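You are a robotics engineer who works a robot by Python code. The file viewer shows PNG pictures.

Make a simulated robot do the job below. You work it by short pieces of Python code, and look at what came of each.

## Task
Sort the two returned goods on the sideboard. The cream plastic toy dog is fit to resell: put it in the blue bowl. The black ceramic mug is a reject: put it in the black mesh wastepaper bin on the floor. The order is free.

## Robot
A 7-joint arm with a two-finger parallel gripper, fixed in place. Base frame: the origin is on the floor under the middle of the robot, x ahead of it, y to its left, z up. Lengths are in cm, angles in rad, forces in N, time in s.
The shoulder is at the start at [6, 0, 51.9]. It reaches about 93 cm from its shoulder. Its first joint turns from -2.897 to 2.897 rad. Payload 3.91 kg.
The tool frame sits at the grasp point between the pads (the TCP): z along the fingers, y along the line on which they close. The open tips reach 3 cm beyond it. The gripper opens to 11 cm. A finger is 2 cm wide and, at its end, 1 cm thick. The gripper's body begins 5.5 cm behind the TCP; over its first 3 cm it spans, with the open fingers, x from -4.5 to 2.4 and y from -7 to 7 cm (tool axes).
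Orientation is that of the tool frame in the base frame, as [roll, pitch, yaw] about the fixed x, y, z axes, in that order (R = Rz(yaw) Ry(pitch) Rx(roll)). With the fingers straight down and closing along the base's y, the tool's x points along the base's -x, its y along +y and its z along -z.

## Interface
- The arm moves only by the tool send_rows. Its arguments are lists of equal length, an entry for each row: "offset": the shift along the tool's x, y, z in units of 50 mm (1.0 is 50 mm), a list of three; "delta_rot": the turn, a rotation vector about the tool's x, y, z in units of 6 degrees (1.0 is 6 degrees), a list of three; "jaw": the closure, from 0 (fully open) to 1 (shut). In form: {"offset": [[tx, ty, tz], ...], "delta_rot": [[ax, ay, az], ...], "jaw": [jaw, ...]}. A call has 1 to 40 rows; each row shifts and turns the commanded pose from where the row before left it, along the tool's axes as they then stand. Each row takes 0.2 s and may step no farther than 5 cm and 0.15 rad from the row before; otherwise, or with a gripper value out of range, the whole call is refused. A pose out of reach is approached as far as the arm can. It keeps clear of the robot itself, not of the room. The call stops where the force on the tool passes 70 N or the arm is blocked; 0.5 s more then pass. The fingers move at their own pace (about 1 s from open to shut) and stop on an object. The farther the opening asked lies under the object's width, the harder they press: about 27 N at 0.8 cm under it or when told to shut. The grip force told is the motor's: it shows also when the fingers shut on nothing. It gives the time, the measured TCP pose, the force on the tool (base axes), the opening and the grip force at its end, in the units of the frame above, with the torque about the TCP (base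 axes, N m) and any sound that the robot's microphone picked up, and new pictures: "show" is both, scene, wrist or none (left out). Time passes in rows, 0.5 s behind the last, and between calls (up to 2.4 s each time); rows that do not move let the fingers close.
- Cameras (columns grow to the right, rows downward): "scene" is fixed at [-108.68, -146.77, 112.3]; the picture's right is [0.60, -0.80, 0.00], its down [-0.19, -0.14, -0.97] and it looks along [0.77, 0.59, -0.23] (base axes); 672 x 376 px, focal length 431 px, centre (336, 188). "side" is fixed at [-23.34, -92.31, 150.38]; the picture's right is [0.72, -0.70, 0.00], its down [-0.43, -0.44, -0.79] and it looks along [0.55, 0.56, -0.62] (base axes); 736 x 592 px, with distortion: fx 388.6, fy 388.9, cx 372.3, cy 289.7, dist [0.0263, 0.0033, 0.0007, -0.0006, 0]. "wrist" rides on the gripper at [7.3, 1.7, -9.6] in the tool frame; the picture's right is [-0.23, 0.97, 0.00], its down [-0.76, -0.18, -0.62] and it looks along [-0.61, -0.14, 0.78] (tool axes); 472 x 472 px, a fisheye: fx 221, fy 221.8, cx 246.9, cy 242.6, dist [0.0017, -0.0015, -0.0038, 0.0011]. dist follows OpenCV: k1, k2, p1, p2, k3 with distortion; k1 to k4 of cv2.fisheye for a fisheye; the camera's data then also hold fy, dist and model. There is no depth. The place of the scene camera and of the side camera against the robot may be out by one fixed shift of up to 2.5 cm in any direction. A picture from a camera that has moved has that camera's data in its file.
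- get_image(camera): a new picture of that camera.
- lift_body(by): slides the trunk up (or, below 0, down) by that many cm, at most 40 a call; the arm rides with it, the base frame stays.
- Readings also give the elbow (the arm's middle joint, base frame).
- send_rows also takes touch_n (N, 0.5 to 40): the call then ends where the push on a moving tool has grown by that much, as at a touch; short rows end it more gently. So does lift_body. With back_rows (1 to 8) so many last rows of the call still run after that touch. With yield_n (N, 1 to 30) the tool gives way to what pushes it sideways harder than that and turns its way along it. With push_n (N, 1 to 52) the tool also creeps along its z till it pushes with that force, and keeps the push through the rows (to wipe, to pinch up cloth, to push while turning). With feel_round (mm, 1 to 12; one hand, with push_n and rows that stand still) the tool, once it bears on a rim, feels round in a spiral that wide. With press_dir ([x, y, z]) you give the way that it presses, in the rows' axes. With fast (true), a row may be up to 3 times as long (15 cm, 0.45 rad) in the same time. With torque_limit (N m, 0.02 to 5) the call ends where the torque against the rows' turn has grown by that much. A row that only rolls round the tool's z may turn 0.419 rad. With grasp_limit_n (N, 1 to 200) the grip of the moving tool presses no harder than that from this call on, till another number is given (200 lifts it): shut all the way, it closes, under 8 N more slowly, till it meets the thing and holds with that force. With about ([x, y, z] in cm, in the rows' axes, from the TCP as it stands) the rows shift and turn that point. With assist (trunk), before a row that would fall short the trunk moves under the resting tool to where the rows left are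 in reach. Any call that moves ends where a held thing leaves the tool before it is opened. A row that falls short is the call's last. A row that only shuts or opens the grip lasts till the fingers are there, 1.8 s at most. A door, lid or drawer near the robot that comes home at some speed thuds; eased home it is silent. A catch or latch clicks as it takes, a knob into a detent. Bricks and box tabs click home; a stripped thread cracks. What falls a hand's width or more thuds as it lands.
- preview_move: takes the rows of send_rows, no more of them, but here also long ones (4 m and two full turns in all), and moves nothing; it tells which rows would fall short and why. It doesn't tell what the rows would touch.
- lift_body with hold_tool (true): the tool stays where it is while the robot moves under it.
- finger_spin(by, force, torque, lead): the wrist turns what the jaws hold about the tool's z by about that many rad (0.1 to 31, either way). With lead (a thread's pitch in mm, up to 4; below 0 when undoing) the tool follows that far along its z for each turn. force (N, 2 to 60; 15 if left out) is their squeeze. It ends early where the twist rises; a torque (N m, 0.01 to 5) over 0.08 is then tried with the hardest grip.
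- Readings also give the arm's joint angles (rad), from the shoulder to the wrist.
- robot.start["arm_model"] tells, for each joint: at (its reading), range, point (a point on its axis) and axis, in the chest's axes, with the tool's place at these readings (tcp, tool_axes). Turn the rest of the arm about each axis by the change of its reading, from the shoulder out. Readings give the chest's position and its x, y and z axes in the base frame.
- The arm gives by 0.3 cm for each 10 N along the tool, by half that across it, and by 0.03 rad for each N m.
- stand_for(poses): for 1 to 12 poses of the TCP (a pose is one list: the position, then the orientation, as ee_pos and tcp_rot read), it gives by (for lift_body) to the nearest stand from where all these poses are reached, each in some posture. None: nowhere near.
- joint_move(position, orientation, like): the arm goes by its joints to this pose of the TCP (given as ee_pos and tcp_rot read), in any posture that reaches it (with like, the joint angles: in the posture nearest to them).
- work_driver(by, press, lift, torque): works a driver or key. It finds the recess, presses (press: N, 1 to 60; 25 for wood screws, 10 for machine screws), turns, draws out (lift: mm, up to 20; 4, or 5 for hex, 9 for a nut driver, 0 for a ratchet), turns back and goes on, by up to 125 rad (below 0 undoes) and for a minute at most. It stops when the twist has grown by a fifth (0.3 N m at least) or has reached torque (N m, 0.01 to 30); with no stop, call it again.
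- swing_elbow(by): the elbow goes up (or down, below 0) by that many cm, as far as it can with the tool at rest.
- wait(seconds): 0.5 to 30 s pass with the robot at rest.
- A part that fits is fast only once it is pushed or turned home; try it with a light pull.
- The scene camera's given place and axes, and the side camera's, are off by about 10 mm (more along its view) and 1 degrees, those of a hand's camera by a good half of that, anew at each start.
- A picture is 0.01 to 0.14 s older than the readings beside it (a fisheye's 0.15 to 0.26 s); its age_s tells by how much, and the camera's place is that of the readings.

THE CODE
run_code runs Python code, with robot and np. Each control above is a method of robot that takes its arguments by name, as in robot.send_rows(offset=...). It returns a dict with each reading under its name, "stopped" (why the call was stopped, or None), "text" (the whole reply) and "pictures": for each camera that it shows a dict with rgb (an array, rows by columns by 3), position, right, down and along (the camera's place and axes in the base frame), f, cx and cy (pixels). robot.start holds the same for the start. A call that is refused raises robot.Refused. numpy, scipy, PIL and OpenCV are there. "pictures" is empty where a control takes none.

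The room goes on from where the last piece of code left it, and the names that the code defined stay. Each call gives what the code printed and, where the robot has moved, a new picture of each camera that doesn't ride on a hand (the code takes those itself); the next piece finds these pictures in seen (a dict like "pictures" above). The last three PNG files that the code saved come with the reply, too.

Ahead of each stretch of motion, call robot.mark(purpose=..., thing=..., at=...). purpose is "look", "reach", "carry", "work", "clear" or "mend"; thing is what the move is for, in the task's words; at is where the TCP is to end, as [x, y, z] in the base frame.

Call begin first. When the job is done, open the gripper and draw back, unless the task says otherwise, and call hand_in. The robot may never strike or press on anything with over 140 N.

Request:
begin()

```text
The code runs in /workdir/runs/start0.
t: 0.0
ee_pos: [44.98, -0.38, 82.99]
tcp_rot: [-3.141, 0.0, -3.14]
force: [-0.2, -0.4, 0.2]
wrist_torque: [0.03, 0.01, 0.03]
finger_gap: 10.98
grip_force: 0.1
joint angles: [0.182, 0.098, 0.197, 1.143, -0.019, 1.902, 0.009]
elbow: [13.16, -0.26, 88.82]
trunk travel left (down, up): [-7.4, 11.6]
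chest position: [0.03, -0.06, 51.92]
chest axes: [[1.0, 0.0, -0.0014], [0.0, 1.0, -0.001], [0.0014, 0.001, 1.0]]
at 0 s; pictures: scene, side
```

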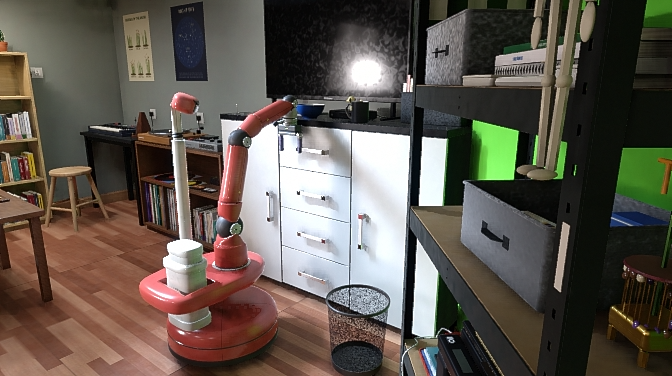

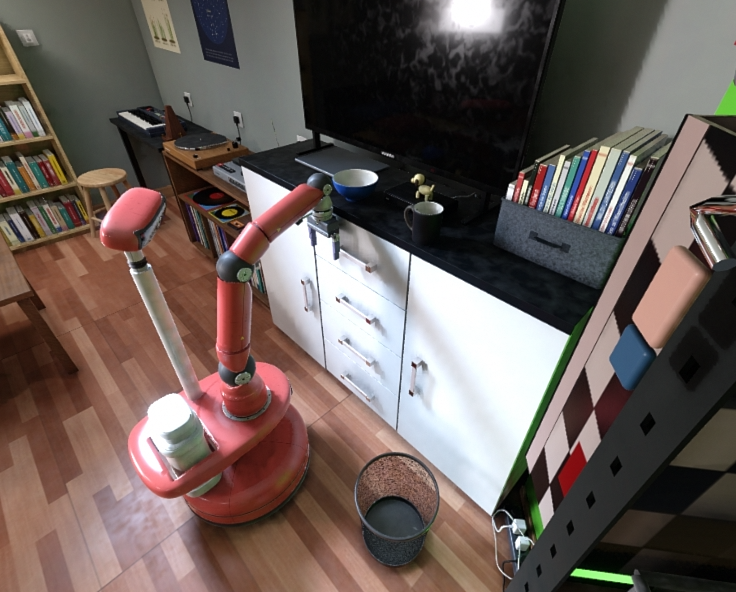

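```python
import cv2, json
from PIL import Image
s=robot.start
for k,v in s.items():
    if k!='pictures': print(k, v)
for c,p in s['pictures'].items():
    print(c,{k:v for k,v in p.items() if k!='rgb'})
w=robot.get_image(camera='wrist')
print(w.keys())
pw=w['pictures']['wrist']
print({k:v for k,v in pw.items() if k!='rgb'})
def crop(img,box,sc,name):
    x0,y0,x1,y1=box
    im=cv2.resize(np.ascontiguousarray(img[y0:y1,x0:x1]),None,fx=sc,fy=sc,interpolation=cv2.INTER_CUBIC)
    Image.fromarray(im).save(name)
crop(s['pictures']['side']['rgb'],(290,130,510,270),5,'a.png')
crop(s['pictures']['scene']['rgb'],(260,70,420,170),7,'b.png')
crop(pw['rgb'],(0,0,472,472),2,'c.png')
```

```text
stopped None
text t: 0.0
ee_pos: [44.98, -0.38, 82.99]
tcp_rot: [-3.141, 0.0, -3.14]
force: [-0.2, -0.4, 0.2]
wrist_torque: [0.03, 0.01, 0.03]
finger_gap: 10.98
grip_force: 0.1
joint angles: [0.182, 0.098, 0.197, 1.143, -0.019, 1.902, 0.009]
elbow: [13.16, -0.26, 88.82]
trunk travel left (down, up): [-7.4, 11.6]
chest position: [0.03, -0.06, 51.92]
chest axes: [[1.0, 0.0, -0.0014], [0.0, 1.0, -0.001], [0.0014, 0.001, 1.0]]
t 0.0
ee_pos [44.98, -0.38, 82.99]
tcp_rot [-3.141, 0.0, -3.14]
force [-0.2, -0.4, 0.2]
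wrist_torque [0.03, 0.01, 0.03]
finger_gap 10.98
grip_force 0.1
joint angles [0.182, 0.098, 0.197, 1.143, -0.019, 1.902, 0.009]
elbow [13.16, -0.26, 88.82]
trunk travel left (down, up) [-7.4, 11.6]
chest position [0.03, -0.06, 51.92]
chest axes [[1.0, 0.0, -0.0014], [0.0, 1.0, -0.001], [0.0014, 0.001, 1.0]]
arm_model {'at': [0.18134, 0.09809, 0.19722, 1.14302, -0.02007, 1.90189, 0.00855], 'range': [[-2.86234, 2.86234], [-1.46608, 2.05949], [-2.56563, 2.56563], [0.03491, 2.56563], [-2.86234, 2.86234], [-2.00713, 2.00713], [-3.00197, 3.00197]], 'point': [[5.95, -0.04, -16.72], [5.93, -0.05, 0.03], [7.0, -0.26, 11.21], [13.27, -0.69, 36.93], [22.48, -0.69, 44.14], [44.69, -0.52, 51.82], [44.7, -0.51, 44.82]], 'axis': [[0.0014, 0.001, -1.0], [0.1803, 0.9836, 0.0012], [0.095, -0.0187, 0.9953], [-0.015, 0.9997, 0.0202], [0.9451, 0.0076, 0.3268], [-0.0084, 1.0, 0.0012], [0.0018, 0.0012, -1.0]], 'slides': [False, False, False, False, False, False, False], 'tcp': [44.73, -0.49, 31.32], 'tool_axes': [[-1.0, 0.0002, -0.0018], [0.0002, 1.0, 0.0012], [0.0018, 0.0012, -1.0]]}
scene {'position': array([-108.68, -146.77,  112.3 ]), 'right': array([ 0.6047, -0.7964,  0.    ]), 'down': array([-0.1868, -0.1419, -0.9721]), 'along': array([ 0.7742,  0.5879, -0.2346]), 'f': 430.7, 'cx': 336.0, 'cy': 188.0, 'age_s': 0.035}
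wrist {'position': array([37.74,  1.43, 92.73]), 'right': array([ 2.266e-01,  9.740e-01, -9.000e-04]), 'down': array([ 0.7627, -0.1768,  0.6221]), 'along': array([ 0.6058, -0.1416, -0.7829]), 'f': 221.0, 'cx': 246.9, 'cy': 242.6, 'fy': 221.8, 'dist': array([ 0.0017, -0.0015, -0.0038,  0.0011]), 'model': 'fisheye', 'age_s': 0.205}
side {'position': array([-23.34, -92.31, 150.38]), 'right': array([ 0.7155, -0.6986,  0.    ]), 'down': array([-0.4307, -0.4411, -0.7874]), 'along': array([ 0.5501,  0.5634, -0.6165]), 'f': 388.6, 'cx': 372.3, 'cy': 289.7, 'fy': 388.9, 'dist': array([ 0.0263,  0.0033,  0.0007, -0.0006,  0.    ]), 'model': 'radial', 'age_s': 0.035}
dict_keys(['stopped', 'text', 'taken', 'pictures'])
{'position': array([37.74,  1.43, 92.73]), 'right': array([ 2.266e-01,  9.740e-01, -9.000e-04]), 'down': array([ 0.7627, -0.1768,  0.6221]), 'along': array([ 0.6058, -0.1416, -0.7829]), 'f': 221.0, 'cx': 246.9, 'cy': 242.6, 'fy': 221.8, 'dist': array([ 0.0017, -0.0015, -0.0038,  0.0011]), 'model': 'fisheye', 'age_s': 0.205}
at 0 s; pictures: a.png, b.png, c.png
```

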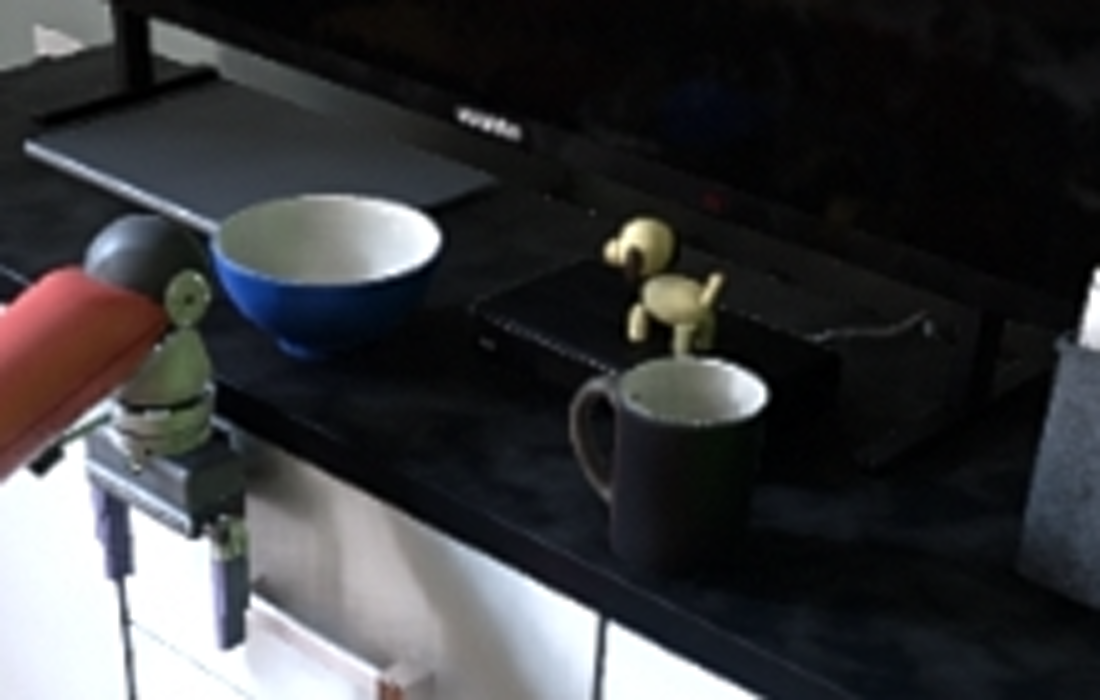

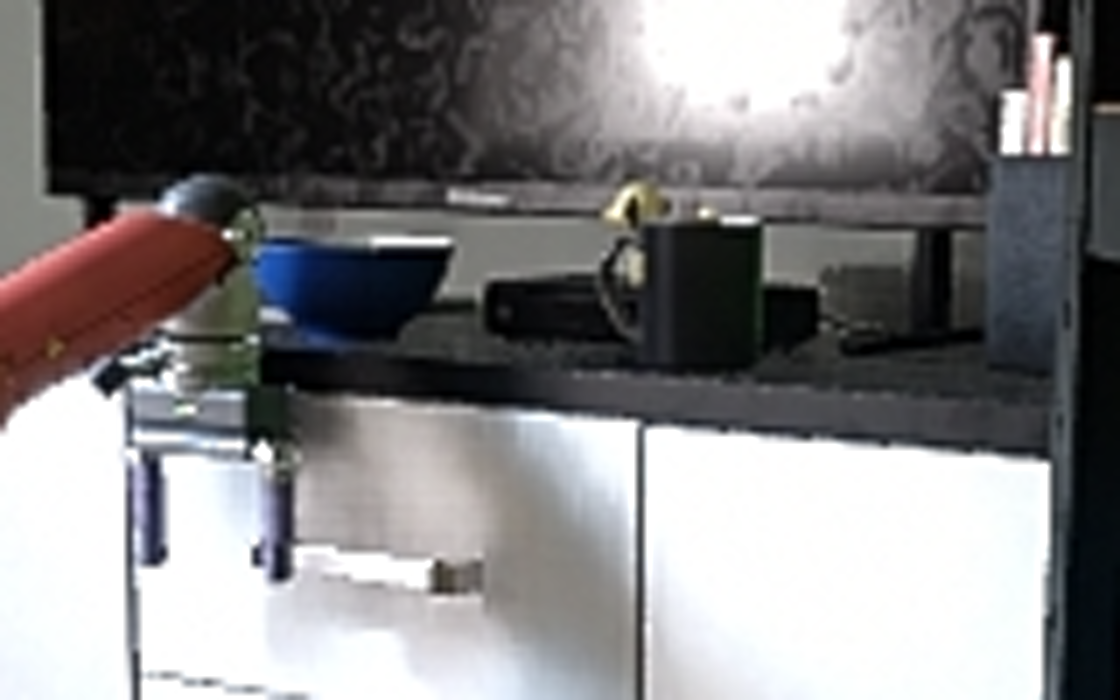

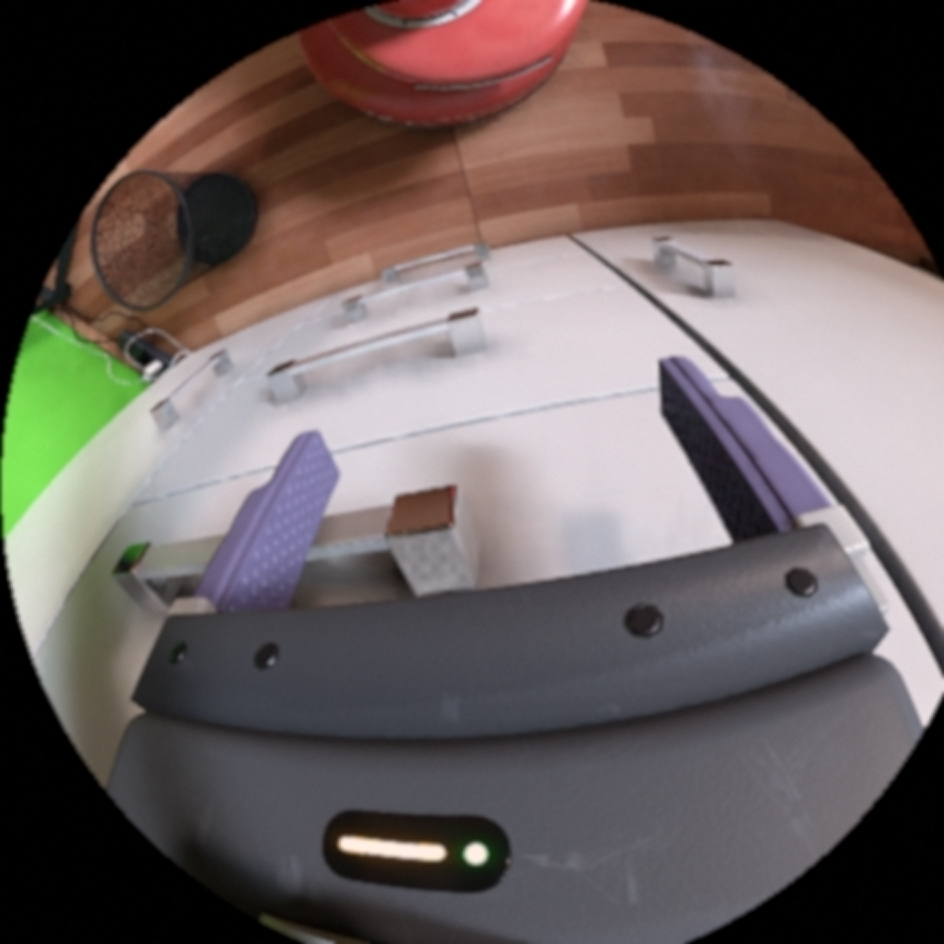

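```python
from scipy.spatial.transform import Rotation as Rot
from scipy.optimize import least_squares
def camR(p): return np.array([p['right'],p['down'],p['along']],float)
def K(p): return np.array([[p['f'],0,p['cx']],[0,p.get('fy',p['f']),p['cy']],[0,0,1]],float)
def proj(p,X):
    X=np.atleast_2d(np.array(X,float))
    c=(X-np.array(p['position']))@camR(p).T
    m=p.get('model')
    if m=='fisheye':
        r=np.hypot(c[:,0],c[:,1]); th=np.arctan2(r,c[:,2]); k=p['dist']
        td=th*(1+k[0]*th**2+k[1]*th**4+k[2]*th**6+k[3]*th**8)
        x=c[:,0]/np.maximum(r,1e-9)*td; y=c[:,1]/np.maximum(r,1e-9)*td
    else:
        x=c[:,0]/c[:,2]; y=c[:,1]/c[:,2]
        if m=='radial':
            k1,k2,p1,p2,k3=p['dist']; r2=x*x+y*y; q=1+k1*r2+k2*r2**2+k3*r2**3
            x,y=x*q+2*p1*x*y+p2*(r2+2*x*x), y*q+p1*(r2+2*y*y)+2*p2*x*y
    return np.stack([p['f']*x+p['cx'],p.get('fy',p['f'])*y+p['cy']],1)
def ray(p,uv):
    m=p.get('model'); u,v=uv
    x=(u-p['cx'])/p['f']; y=(v-p['cy'])/p.get('fy',p['f'])
    if m=='fisheye':
        td=np.hypot(x,y); th=td; k=p['dist']
        for i in range(20): th=td/(1+k[0]*th**2+k[1]*th**4+k[2]*th**6+k[3]*th**8)
        d=np.array([x/td*np.sin(th),y/td*np.sin(th),np.cos(th)])
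    elif m=='radial':
        q=cv2.undistortPoints(np.array([[[u,v]]],float),K(p),np.array(p['dist'],float))[0,0]; d=np.array([q[0],q[1],1])
    else: d=np.array([x,y,1])
    d=camR(p).T@d
    return np.array(p['position'],float),d/np.linalg.norm(d)
def tri(*obs):
    A=np.zeros((3,3));b=np.zeros(3);rs=[]
    for p,uv in obs:
        o,d=ray(p,uv);M=np.eye(3)-np.outer(d,d);A+=M;b+=M@o;rs.append((o,M))
    X=np.linalg.solve(A,b)
    return X.round(2),[round(float(np.linalg.norm(M@(X-o))),2) for o,M in rs]
def onz(p,uv,z):
    o,d=ray(p,uv); return (o+d*(z-o[2])/d[2]).round(2)
def onx(p,uv,x):
    o,d=ray(p,uv); return (o+d*(x-o[0])/d[0]).round(2)
S0=s['pictures']['scene'];D0=s['pictures']['side'];W0=pw
def gam(img,g=0.5): return (255*(img/255.)**g).astype(np.uint8)
fa=lambda u,v:(290+u/5,130+v/5)
fb=lambda u,v:(260+u/7,70+v/7)
print('dog head',tri((D0,fa(648,246)),(S0,fb(640,205))))
print('dog tail',tri((D0,fa(717,277)),(S0,fb(706,212))))
print('mug rim c',tri((D0,fa(692,391)),(S0,fb(702,220))))
print('bowl rim c',tri((D0,fa(327,240)),(S0,fb(345,241))))
print('finger L tip',tri((D0,fa(118,578)),(S0,fb(152,563))))
print('finger R tip',tri((D0,fa(231,645)),(S0,fb(279,580))))
for P in ([44.98,5.62,80],[44.98,-6.38,80]):
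    print(P,(proj(D0,P)-[290,130])*5,(proj(S0,P)-[260,70])*7,proj(W0,P)*2)
print('door gap top',tri((D0,fa(603,620)),(S0,fb(642,422))))
crop(gam(D0['rgb']),(290,130,510,270),5,'a.png')
crop(gam(D0['rgb'],0.7),(320,420,480,580),6,'b.png')
crop(gam(S0['rgb'],0.7),(300,260,420,376),8,'c.png')
```

```text
dog head (array([ 63.94, -23.97, 105.3 ]), [0.84, 0.84])
dog tail (array([ 64.17, -29.15, 104.91]), [0.96, 0.96])
mug rim c (array([ 51.81, -37.29, 104.93]), [0.87, 0.87])
bowl rim c (array([ 55.04,  -5.25, 102.73]), [0.56, 0.56])
finger L tip (array([41.42,  1.39, 81.01]), [0.71, 0.71])
finger R tip (array([41.85, -9.99, 80.81]), [0.79, 0.79])
[44.98, 5.62, 80] [[132.45459223 552.58170479]] [[135.20674527 561.95191082]] [[665.78088144 390.72056643]]
[44.98, -6.38, 80] [[244.00789889 619.42931649]] [[259.62774717 577.59674087]] [[331.44945995 457.38437098]]
door gap top (array([ 47.13, -36.19,  92.55]), [0.78, 0.78])
at 0 s; pictures: a.png, b.png, c.png
```

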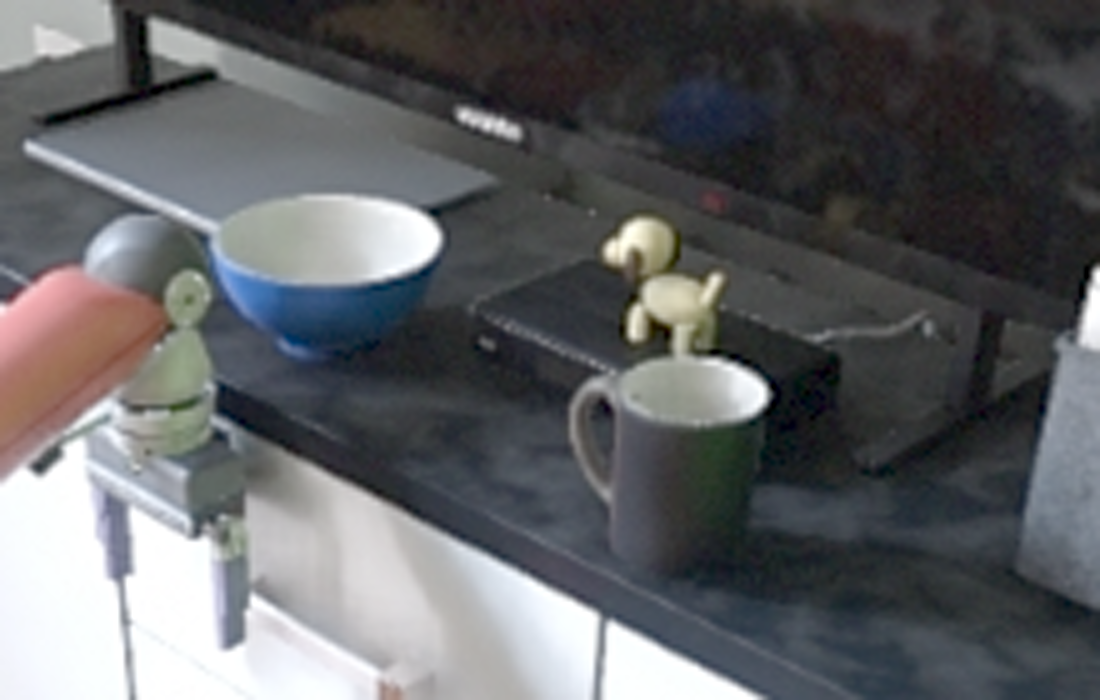

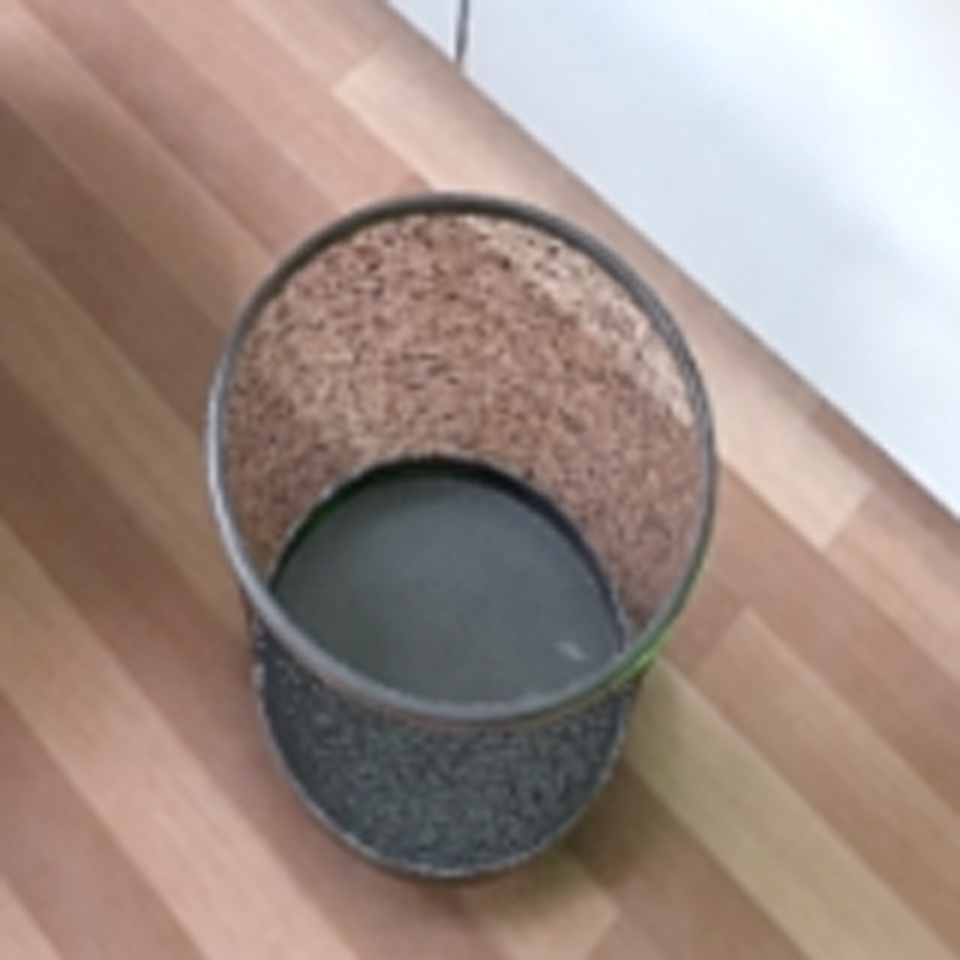

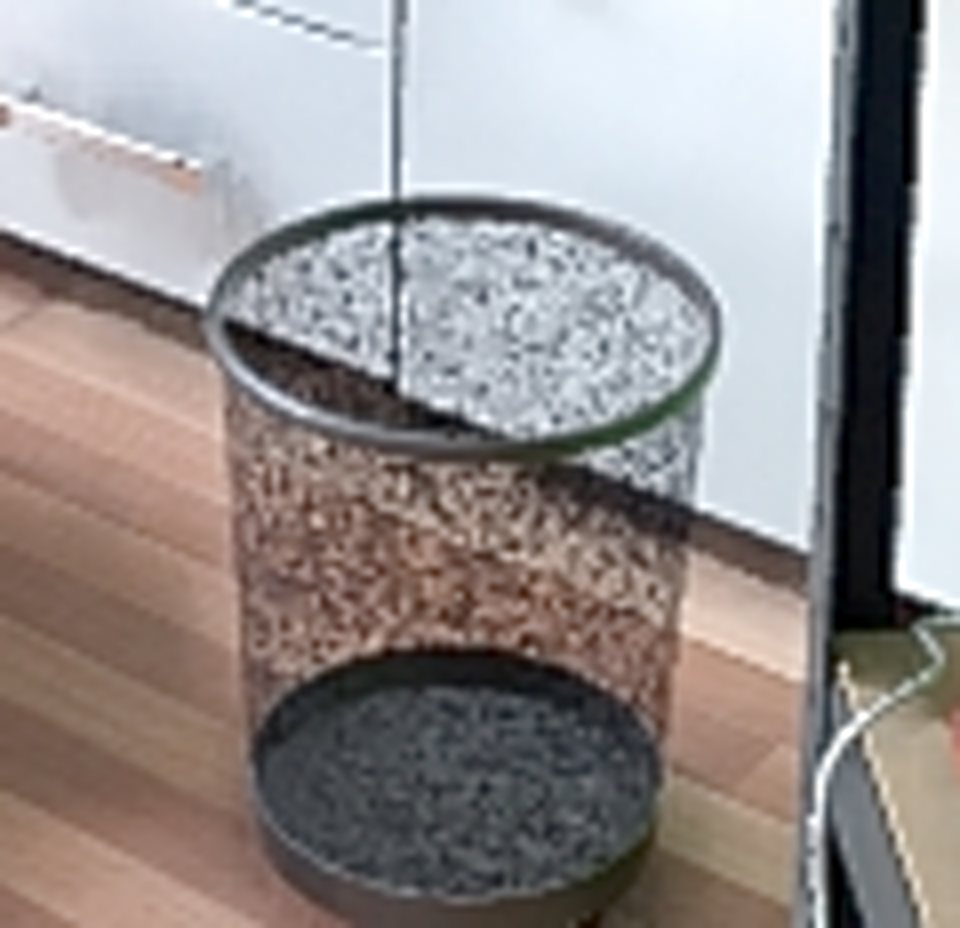

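```python
def avg(cam,n=6):
    ps=[robot.get_image(camera=cam)['pictures'][cam] for i in range(n)]
    p=dict(ps[-1]); p['rgb']=np.mean([q['rgb'].astype(float) for q in ps],0).round().astype(np.uint8); return p
S0=avg('scene');D0=avg('side');W0=avg('wrist')
crop(D0['rgb'],(280,170,450,440),4,'a.png')
crop(S0['rgb'],(240,85,390,305),5,'b.png')
crop(W0['rgb'],(30,70,400,320),3.5,'c.png')
```

```text
at 0 s; pictures: a.png, b.png, c.png
```

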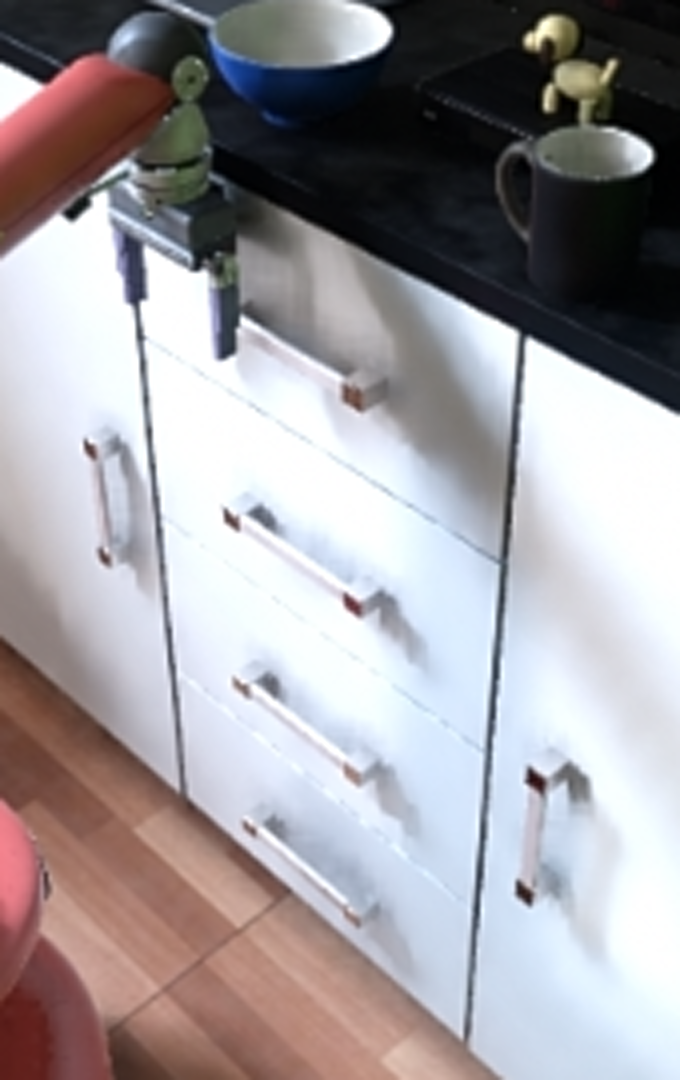

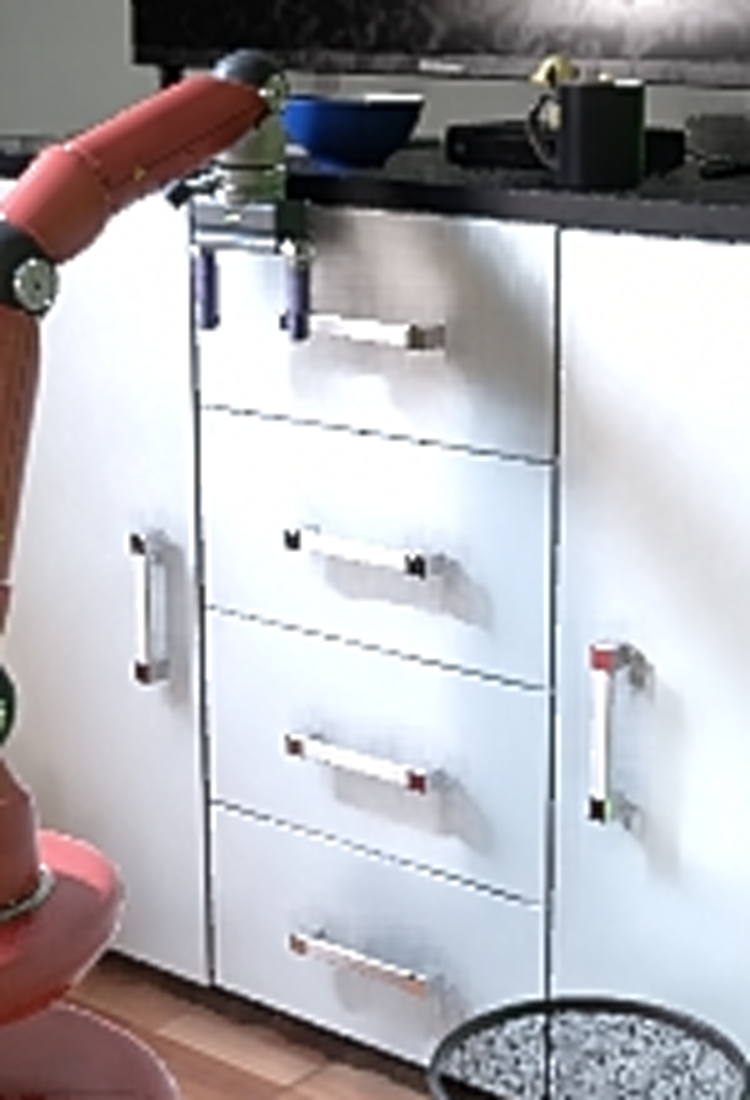

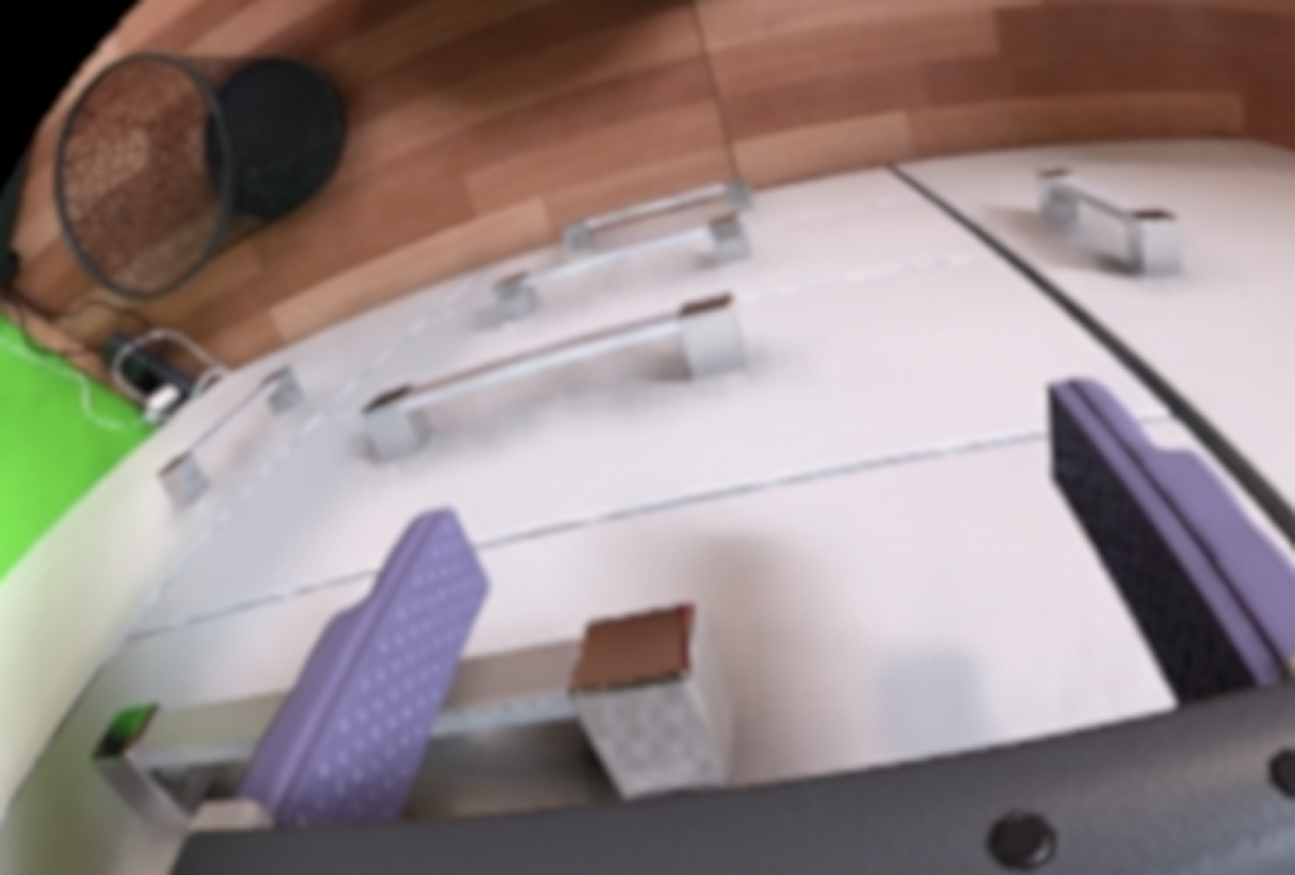

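```python
A=lambda u,v:(280+u/4,170+v/4)
B=lambda u,v:(240+u/5,85+v/5)
C=lambda u,v:(30+u/3.5,70+v/3.5)
pts={
'H1R':{'D':A(352,397),'S':B(416,337),'W0':C(125,732)},
'H1L':{'S':B(288,321),'W0':C(633,648)},
'H2L':{'D':A(232,518),'S':B(292,539),'W0':C(706,304)},
'H2R':{'D':A(353,603),'S':B(415,566),'W0':C(388,398)},
'H3L':{'D':A(241,686),'S':B(294,745),'W0':C(723,220)},
'H3R':{'D':A(353,773),'S':B(416,781),'W0':C(510,281)},
'H4L':{'D':A(250,826),'S':B(298,942)},
'H4R':{'D':A(352,917),'S':B(417,985)},
'DLt':{'D':A(91,450),'S':B(137,543),'W0':C(1152,214)},
'DLb':{'D':A(104,557),'S':B(143,672),'W0':C(1054,174)},
'DRt':{'D':A(536,778),'S':B(602,658),'W0':C(175,464)},
'DRb':{'D':A(525,893),'S':B(598,809),'W0':C(275,378)},
'G12R':{'D':A(503,562),'S':B(555,463),'W0':C(122,640)},
'G12L':{'D':A(143,337),'S':B(197,405),'W0':C(1178,412)},
'GtopR':{'D':fa(603,620),'S':fb(642,422)},
'doghead':{'D':fa(648,246),'S':fb(640,205)},
'logo':{'D':fa(490,124),'S':fb(478,198)},
'bowlc':{'D':fa(327,238),'S':fb(345,241)},
'mugc':{'D':fa(692,390),'S':fb(702,220)},
}
known=[ # cam, X, uv, sigma
('D',[44.98,5.62,80],A(135,299),1),('D',[44.98,-6.38,80],A(224,355),1),
('S',[44.98,5.62,80],B(208,327),1),('S',[44.98,-6.38,80],B(299,338),1),
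('W0',[43.98,5.11,80],C(1048,383),2),('W0',[45.98,5.11,80],C(1052,475),2),
('W0',[43.98,-5.87,80],C(450,507),2),('W0',[45.98,-5.87,80],C(491,583),2),
]
am=s['arm_model']; ch=np.array(s['chest position']); cax=np.array(s['chest axes'])
wp=ch+np.array(am['point'][5])@cax+np.array([0.2,0.1,-0.2]); wa=np.array(am['axis'][5])@cax
ep=np.array(s['elbow']); ea=np.array(am['axis'][3])@cax
axis_obs=[(wp,wa,{'D':A(189,77),'S':B(275,86)}),(ep,ea,{'D':(245,274.5),'S':B(35,285)})]
Ab=lambda u,v:(320+u/6,420+v/6); Bb=lambda u,v:(300+u/8,260+v/8)
circles={'binrim':{'init':[22,-46,33,13],'obs':{
 'D':[Ab(*q) for q in [(450,203),(300,255),(216,430),(250,585),(350,683),(480,715),(630,662),(708,480),(670,330),(570,235)]],
 'S':[Bb(*q) for q in [(460,207),(300,235),(215,320),(290,405),(470,447),(640,420),(713,330),(620,238)]],
 'W0':[C(*q) for q in [(150,57),(85,95),(59,180),(85,262),(140,292),(200,255),(226,180),(208,95)]]}}}
base={'S':S0,'D':D0,'W0':W0}
toolR={'W0':Rot.from_euler('xyz',s['tcp_rot']).as_matrix()}
def adj(p,dp,dr):
    q=dict(p); R=Rot.from_rotvec(dr).as_matrix()
    q['position']=np.array(p['position'])+dp
    for k in('right','down','along'): q[k]=R@np.array(p[k])
    return q
def cams_of(x):
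    c={'S':adj(S0,x[0:3]+x[3:6],x[6:9]),'D':adj(D0,x[0:3]+x[9:12],x[12:15])}
    for k in toolR: c[k]=adj(base[k],toolR[k]@x[15:18],toolR[k]@x[18:21])
    return c
def circ(c,n=360):
    t=np.linspace(0,2*np.pi,n+1); return np.stack([c[0]+c[3]*np.cos(t),c[1]+c[3]*np.sin(t),c[2]+0*t],1)
def dpoly(P,q):
    a=P[:-1];b=P[1:];d=b-a;t=np.clip(((q-a)*d).sum(1)/np.maximum((d*d).sum(1),1e-12),0,1);e=q-(a+t[:,None]*d);n=np.linalg.norm(e,axis=1);i=n.argmin()
    return n[i]*np.sign(d[i,0]*e[i,1]-d[i,1]*e[i,0])
def BA(verbose=True):
    names=list(pts); cn=list(circles)
    x0=np.concatenate([np.zeros(21),[-4]*len(axis_obs)]+[tri(*[(base[k],uv) for k,uv in pts[n].items()])[0] for n in names]+[circles[n]['init'] for n in cn])
    o=21+len(axis_obs); o2=o+3*len(names)
    def res(x):
        c=cams_of(x); r=[x[0:3]/1.5,x[3:6]/0.9,x[6:9]/0.012,x[9:12]/0.9,x[12:15]/0.012,x[15:18]/0.45,x[18:21]/0.007]
        for i,n in enumerate(names):
            for k,uv in pts[n].items(): r.append((proj(c[k],x[o+3*i:o+3*i+3])[0]-uv)/(0.5 if k in 'SD' else 0.9))
        for k,X,uv,sg in known: r.append((proj(c[k],X)[0]-uv)/sg)
        for i,(p,a,ob) in enumerate(axis_obs):
            for k,uv in ob.items(): r.append((proj(c[k],p+a*x[21+i])[0]-uv)/1.2)
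        for i,n in enumerate(cn):
            for k,l in circles[n]['obs'].items():
                P=proj(c[k],circ(x[o2+4*i:o2+4*i+4],120)); r.append(np.array([dpoly(P,np.array(q)) for q in l])/0.7)
        g=lambda n:x[o+3*names.index(n):o+3*names.index(n)+3]
        for a,b in [('H1R','H2R'),('H2R','H3R'),('H3R','H4R'),('H1L','H2L'),('H2L','H3L'),('H3L','H4L'),('DLt','DLb'),('DRt','DRb'),('GtopR','G12R')]: r.append((g(a)-g(b))[:2]/0.15)
        for a,b in [('H1R','H1L'),('H2R','H2L'),('H3R','H3L'),('H4R','H4L'),('DLt','DRt'),('DLb','DRb'),('G12R','G12L')]: r.append((g(a)-g(b))[2:]/0.15)
        return np.concatenate(r)
    sol=least_squares(res,x0,loss='soft_l1',x_scale='jac'); x=sol.x
    if verbose:
        print('rms',np.sqrt(np.mean(sol.fun**2)),'max',np.abs(sol.fun).max()); print(x[:o].round(3))
        for i,n in enumerate(names): print(n,x[o+3*i:o+3*i+3].round(2))
        for i,n in enumerate(cn): print(n,x[o2+4*i:o2+4*i+4].round(2))
    return x,cams_of(x)
np.set_printoptions(suppress=True,linewidth=160)
X,CM=BA()
```

```text
rms 0.4820752392667444 max 1.696820851556111
[ 0.382  0.31   1.034  0.185 -0.014  0.216 -0.009  0.     0.007 -0.048  0.124  0.097 -0.005 -0.007 -0.003 -0.634  0.011  0.715  0.002  0.001  0.001 -3.591
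 -5.531]
H1R [ 47.19 -19.48  81.13]
H1L [47.27 -3.14 81.12]
H2L [47.26 -3.15 58.92]
H2R [ 47.2  -19.5   58.94]
H3L [47.25 -3.2  36.88]
H3R [ 47.22 -19.55  36.89]
H4L [47.27 -3.2  14.79]
H4R [ 47.19 -19.58  14.78]
DLt [47.5  19.76 54.26]
DLb [47.52 19.73 39.57]
DRt [ 47.09 -41.28  54.14]
DRb [ 47.09 -41.33  39.46]
G12R [ 50.16 -33.56  70.5 ]
G12L [50.3  12.78 70.41]
GtopR [ 50.14 -33.6   92.09]
doghead [ 67.83 -20.61 105.1 ]
logo [ 77.23   1.63 104.75]
bowlc [ 59.33  -0.74 102.15]
mugc [ 54.79 -34.7  104.94]
binrim [ 22.91 -57.47  27.93  12.54]
at 0 s; pictures: none, as the robot has not moved
```

```python
D=CM['D'];S=CM['S']
crop(gam(D0['rgb'],0.55),(380,165,470,255),11,'a.png')
crop(gam(S0['rgb'],0.6),(322,88,402,133),14,'b.png')
crop(gam(D0['rgb'],0.55),(220,0,720,340),2.4,'c.png')
```

```text
at 0 s; pictures: a.png, b.png, c.png
```

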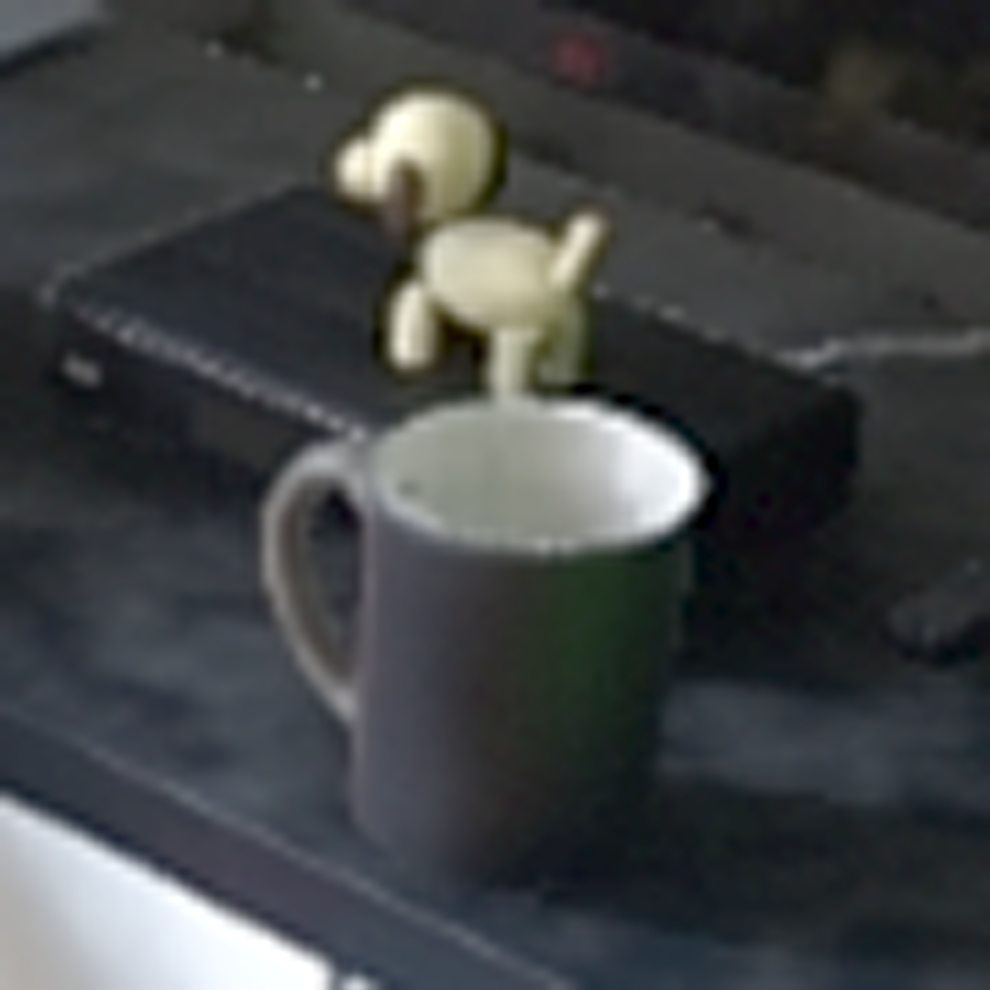

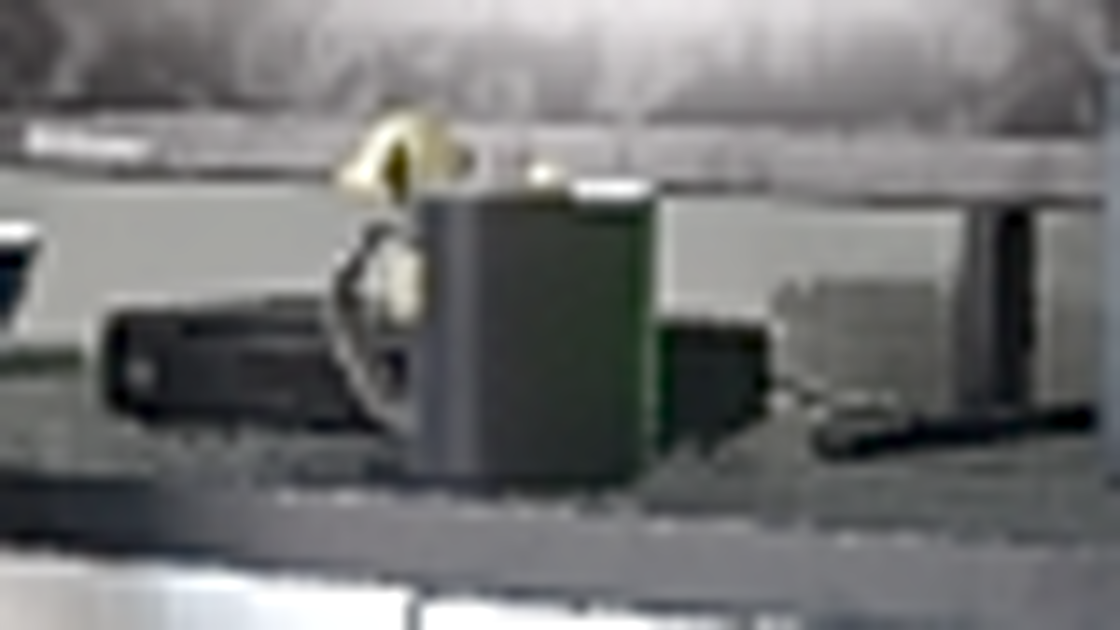

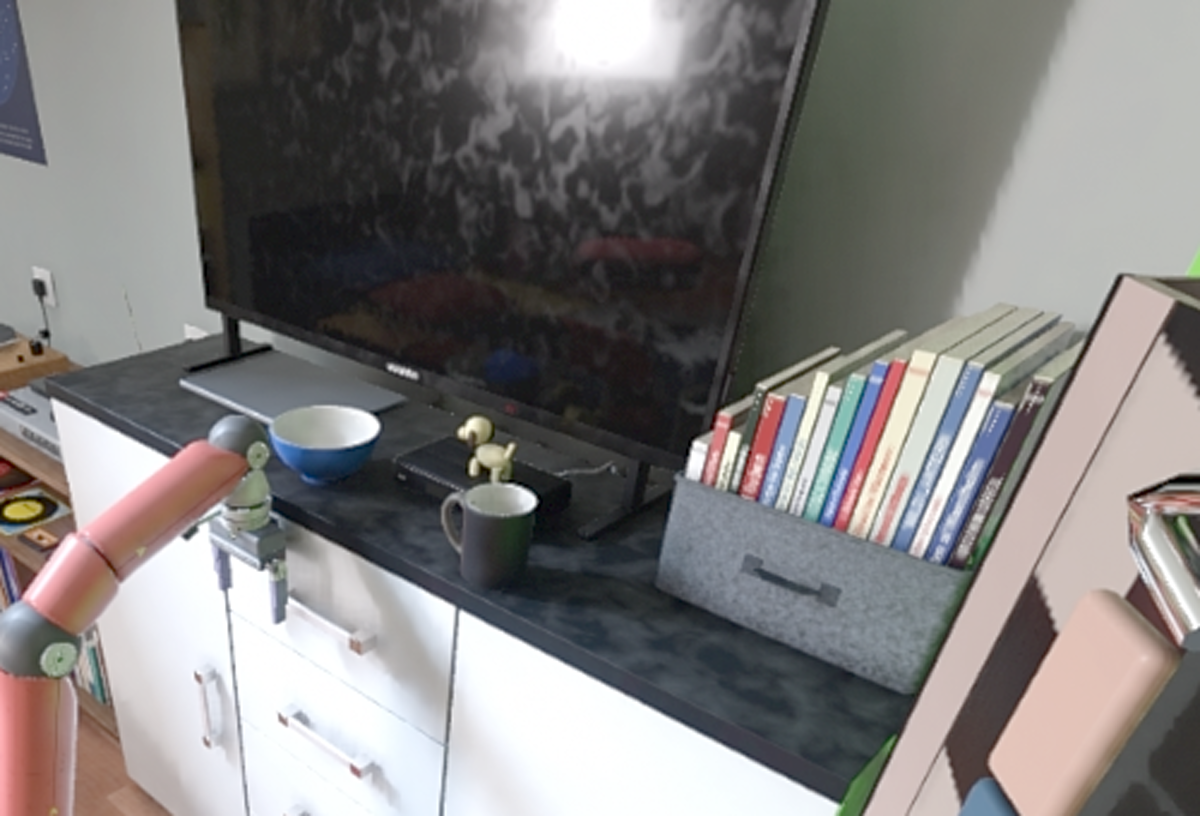

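```python
a1=lambda u,v:(380+u/11,165+v/11); b1=lambda u,v:(322+u/14,88+v/14); c1=lambda u,v:(220+u/2.4,v/2.4)
print('head',tri((D,a1(435,153)),(S,b1(412,160))))
print('snout',tri((D,a1(360,170)),(S,b1(360,178))))
print('tail',tri((D,a1(590,228)),(S,b1(543,175))))
print('front leg',tri((D,a1(412,325)),(S,b1(398,280))))
print('box corner',tri((D,a1(50,292)),(S,b1(105,315))),tri((D,a1(860,395)),(S,b1(772,325))))
print('handle outer',tri((D,a1(268,540)),(S,b1(328,300))))
print('edge top',onx(D,a1(300,850),49.5),onx(S,b1(420,502),49.5))
def fitc(obs,z,init):
    def r(x):
        out=[]
        for p,l in obs:
            P=proj(p,circ([x[0],x[1],z if z is not None else x[3],x[2]])); out+=[dpoly(P,np.array(q)) for q in l]
        return out
    so=least_squares(r,init); return so.x.round(2),np.abs(so.fun).max().round(2)
print('mug rim',fitc([(D,[a1(*q) for q in [(362,470),(420,412),(530,396),(650,420),(712,482),(660,542),(550,558),(420,532)]])],104.9,[54.8,-34.7,4]))
print('mug bottom',fitc([(D,[a1(*q) for q in [(352,800),(400,858),(480,885),(560,880),(640,820)]])],94.8,[54.8,-34.7,4]))
print(onx(S,b1(530,486),51.5),onx(S,b1(415,300),52.5),onx(S,b1(655,300),57.1))
print('bowl',fitc([(D,[fa(*q) for q in [(212,243),(250,208),(330,194),(410,207),(444,238),(410,272),(330,286),(250,274)]])],102.15,[59,-1,7]))
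print('body',[onz(D,a1(495,272),z) for z in (101.5,102,102.5)])
print('feet',[onz(D,a1(*q),98.6) for q in [(410,360),(510,400),(562,375)]])
print('bookbox',onz(D,c1(657,587),94.8),onz(D,c1(908,695),94.8))
print('tv foot',onz(D,c1(580,537),95),'tv corners',onx(D,c1(207,308),77.2),onx(D,c1(685,472),77.2))
print('bin bottom',fitc([(D,[Ab(*q) for q in [(255,690),(300,805),(370,862),(460,880),(560,835),(620,745)]])],0.5,[23,-57,10]))
def tool(zdir,ydir):
    z=np.array(zdir,float);z/=np.linalg.norm(z);y=np.array(ydir,float);y-=z*(y@z);y/=np.linalg.norm(y);return np.stack([np.cross(y,z),y,z],1)
def eul(R): return Rot.from_matrix(R).as_euler('xyz').round(4).tolist()
Rd=tool([0,0,-1],[0,1,0])
for P in ([67.8,-24,102.5],[54.8,-34.7,103],[54.8,-34.7,112],[22.9,-57.5,9],[59.3,-0.7,100],[59.3,-0.7,112]):
    print(P,robot.stand_for(poses=[P+eul(Rd)])['text'])
```

```text
head (array([ 68.16, -20.32, 105.02]), [0.02, 0.02])
snout (array([ 66.94, -18.82, 104.4 ]), [0.09, 0.09])
tail (array([ 67.87, -26.09, 104.69]), [0.0, 0.0])
front leg (array([ 66.1 , -21.46, 100.97]), [0.18, 0.18])
box corner (array([ 62.9 , -10.71,  99.45]), [0.02, 0.02]) (array([ 74.39, -31.35,  99.49]), [0.11, 0.11])
handle outer (array([ 53.23, -27.73, 101.15]), [0.04, 0.04])
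edge top [ 49.5  -32.63  95.66] [ 49.5  -34.16  95.25]
mug rim (array([ 54.85, -34.76,   4.28]), np.float64(0.24))
mug bottom (array([ 55.82, -33.89,   3.72]), np.float64(0.19))
[ 51.5  -37.02  95.8 ] [ 52.5  -31.7  101.36] [ 57.1  -37.91 101.42]
bowl (array([59.41, -0.91,  7.57]), np.float64(0.2))
body [array([ 69.67, -21.68, 101.5 ]), array([ 68.74, -22.38, 102.  ]), array([ 67.82, -23.08, 102.5 ])]
feet [array([ 68.48, -19.84,  98.6 ]), array([ 68.51, -23.53,  98.6 ]), array([ 70.88, -23.51,  98.6 ])]
bookbox [ 67.15 -49.27  94.8 ] [ 67.07 -77.51  94.8 ]
tv foot [ 70.39 -36.16  95.  ] tv corners [ 77.2   48.98 103.89] [ 77.2  -44.62 104.37]
bin bottom (array([ 23.23, -57.22,  10.97]), np.float64(0.36))
[67.8, -24, 102.5] by: None
[54.8, -34.7, 103] by: None
[54.8, -34.7, 112] by: None
[22.9, -57.5, 9] by: 0.0
[59.3, -0.7, 100] by: None
[59.3, -0.7, 112] by: None
at 0 s; pictures: scene, side
```

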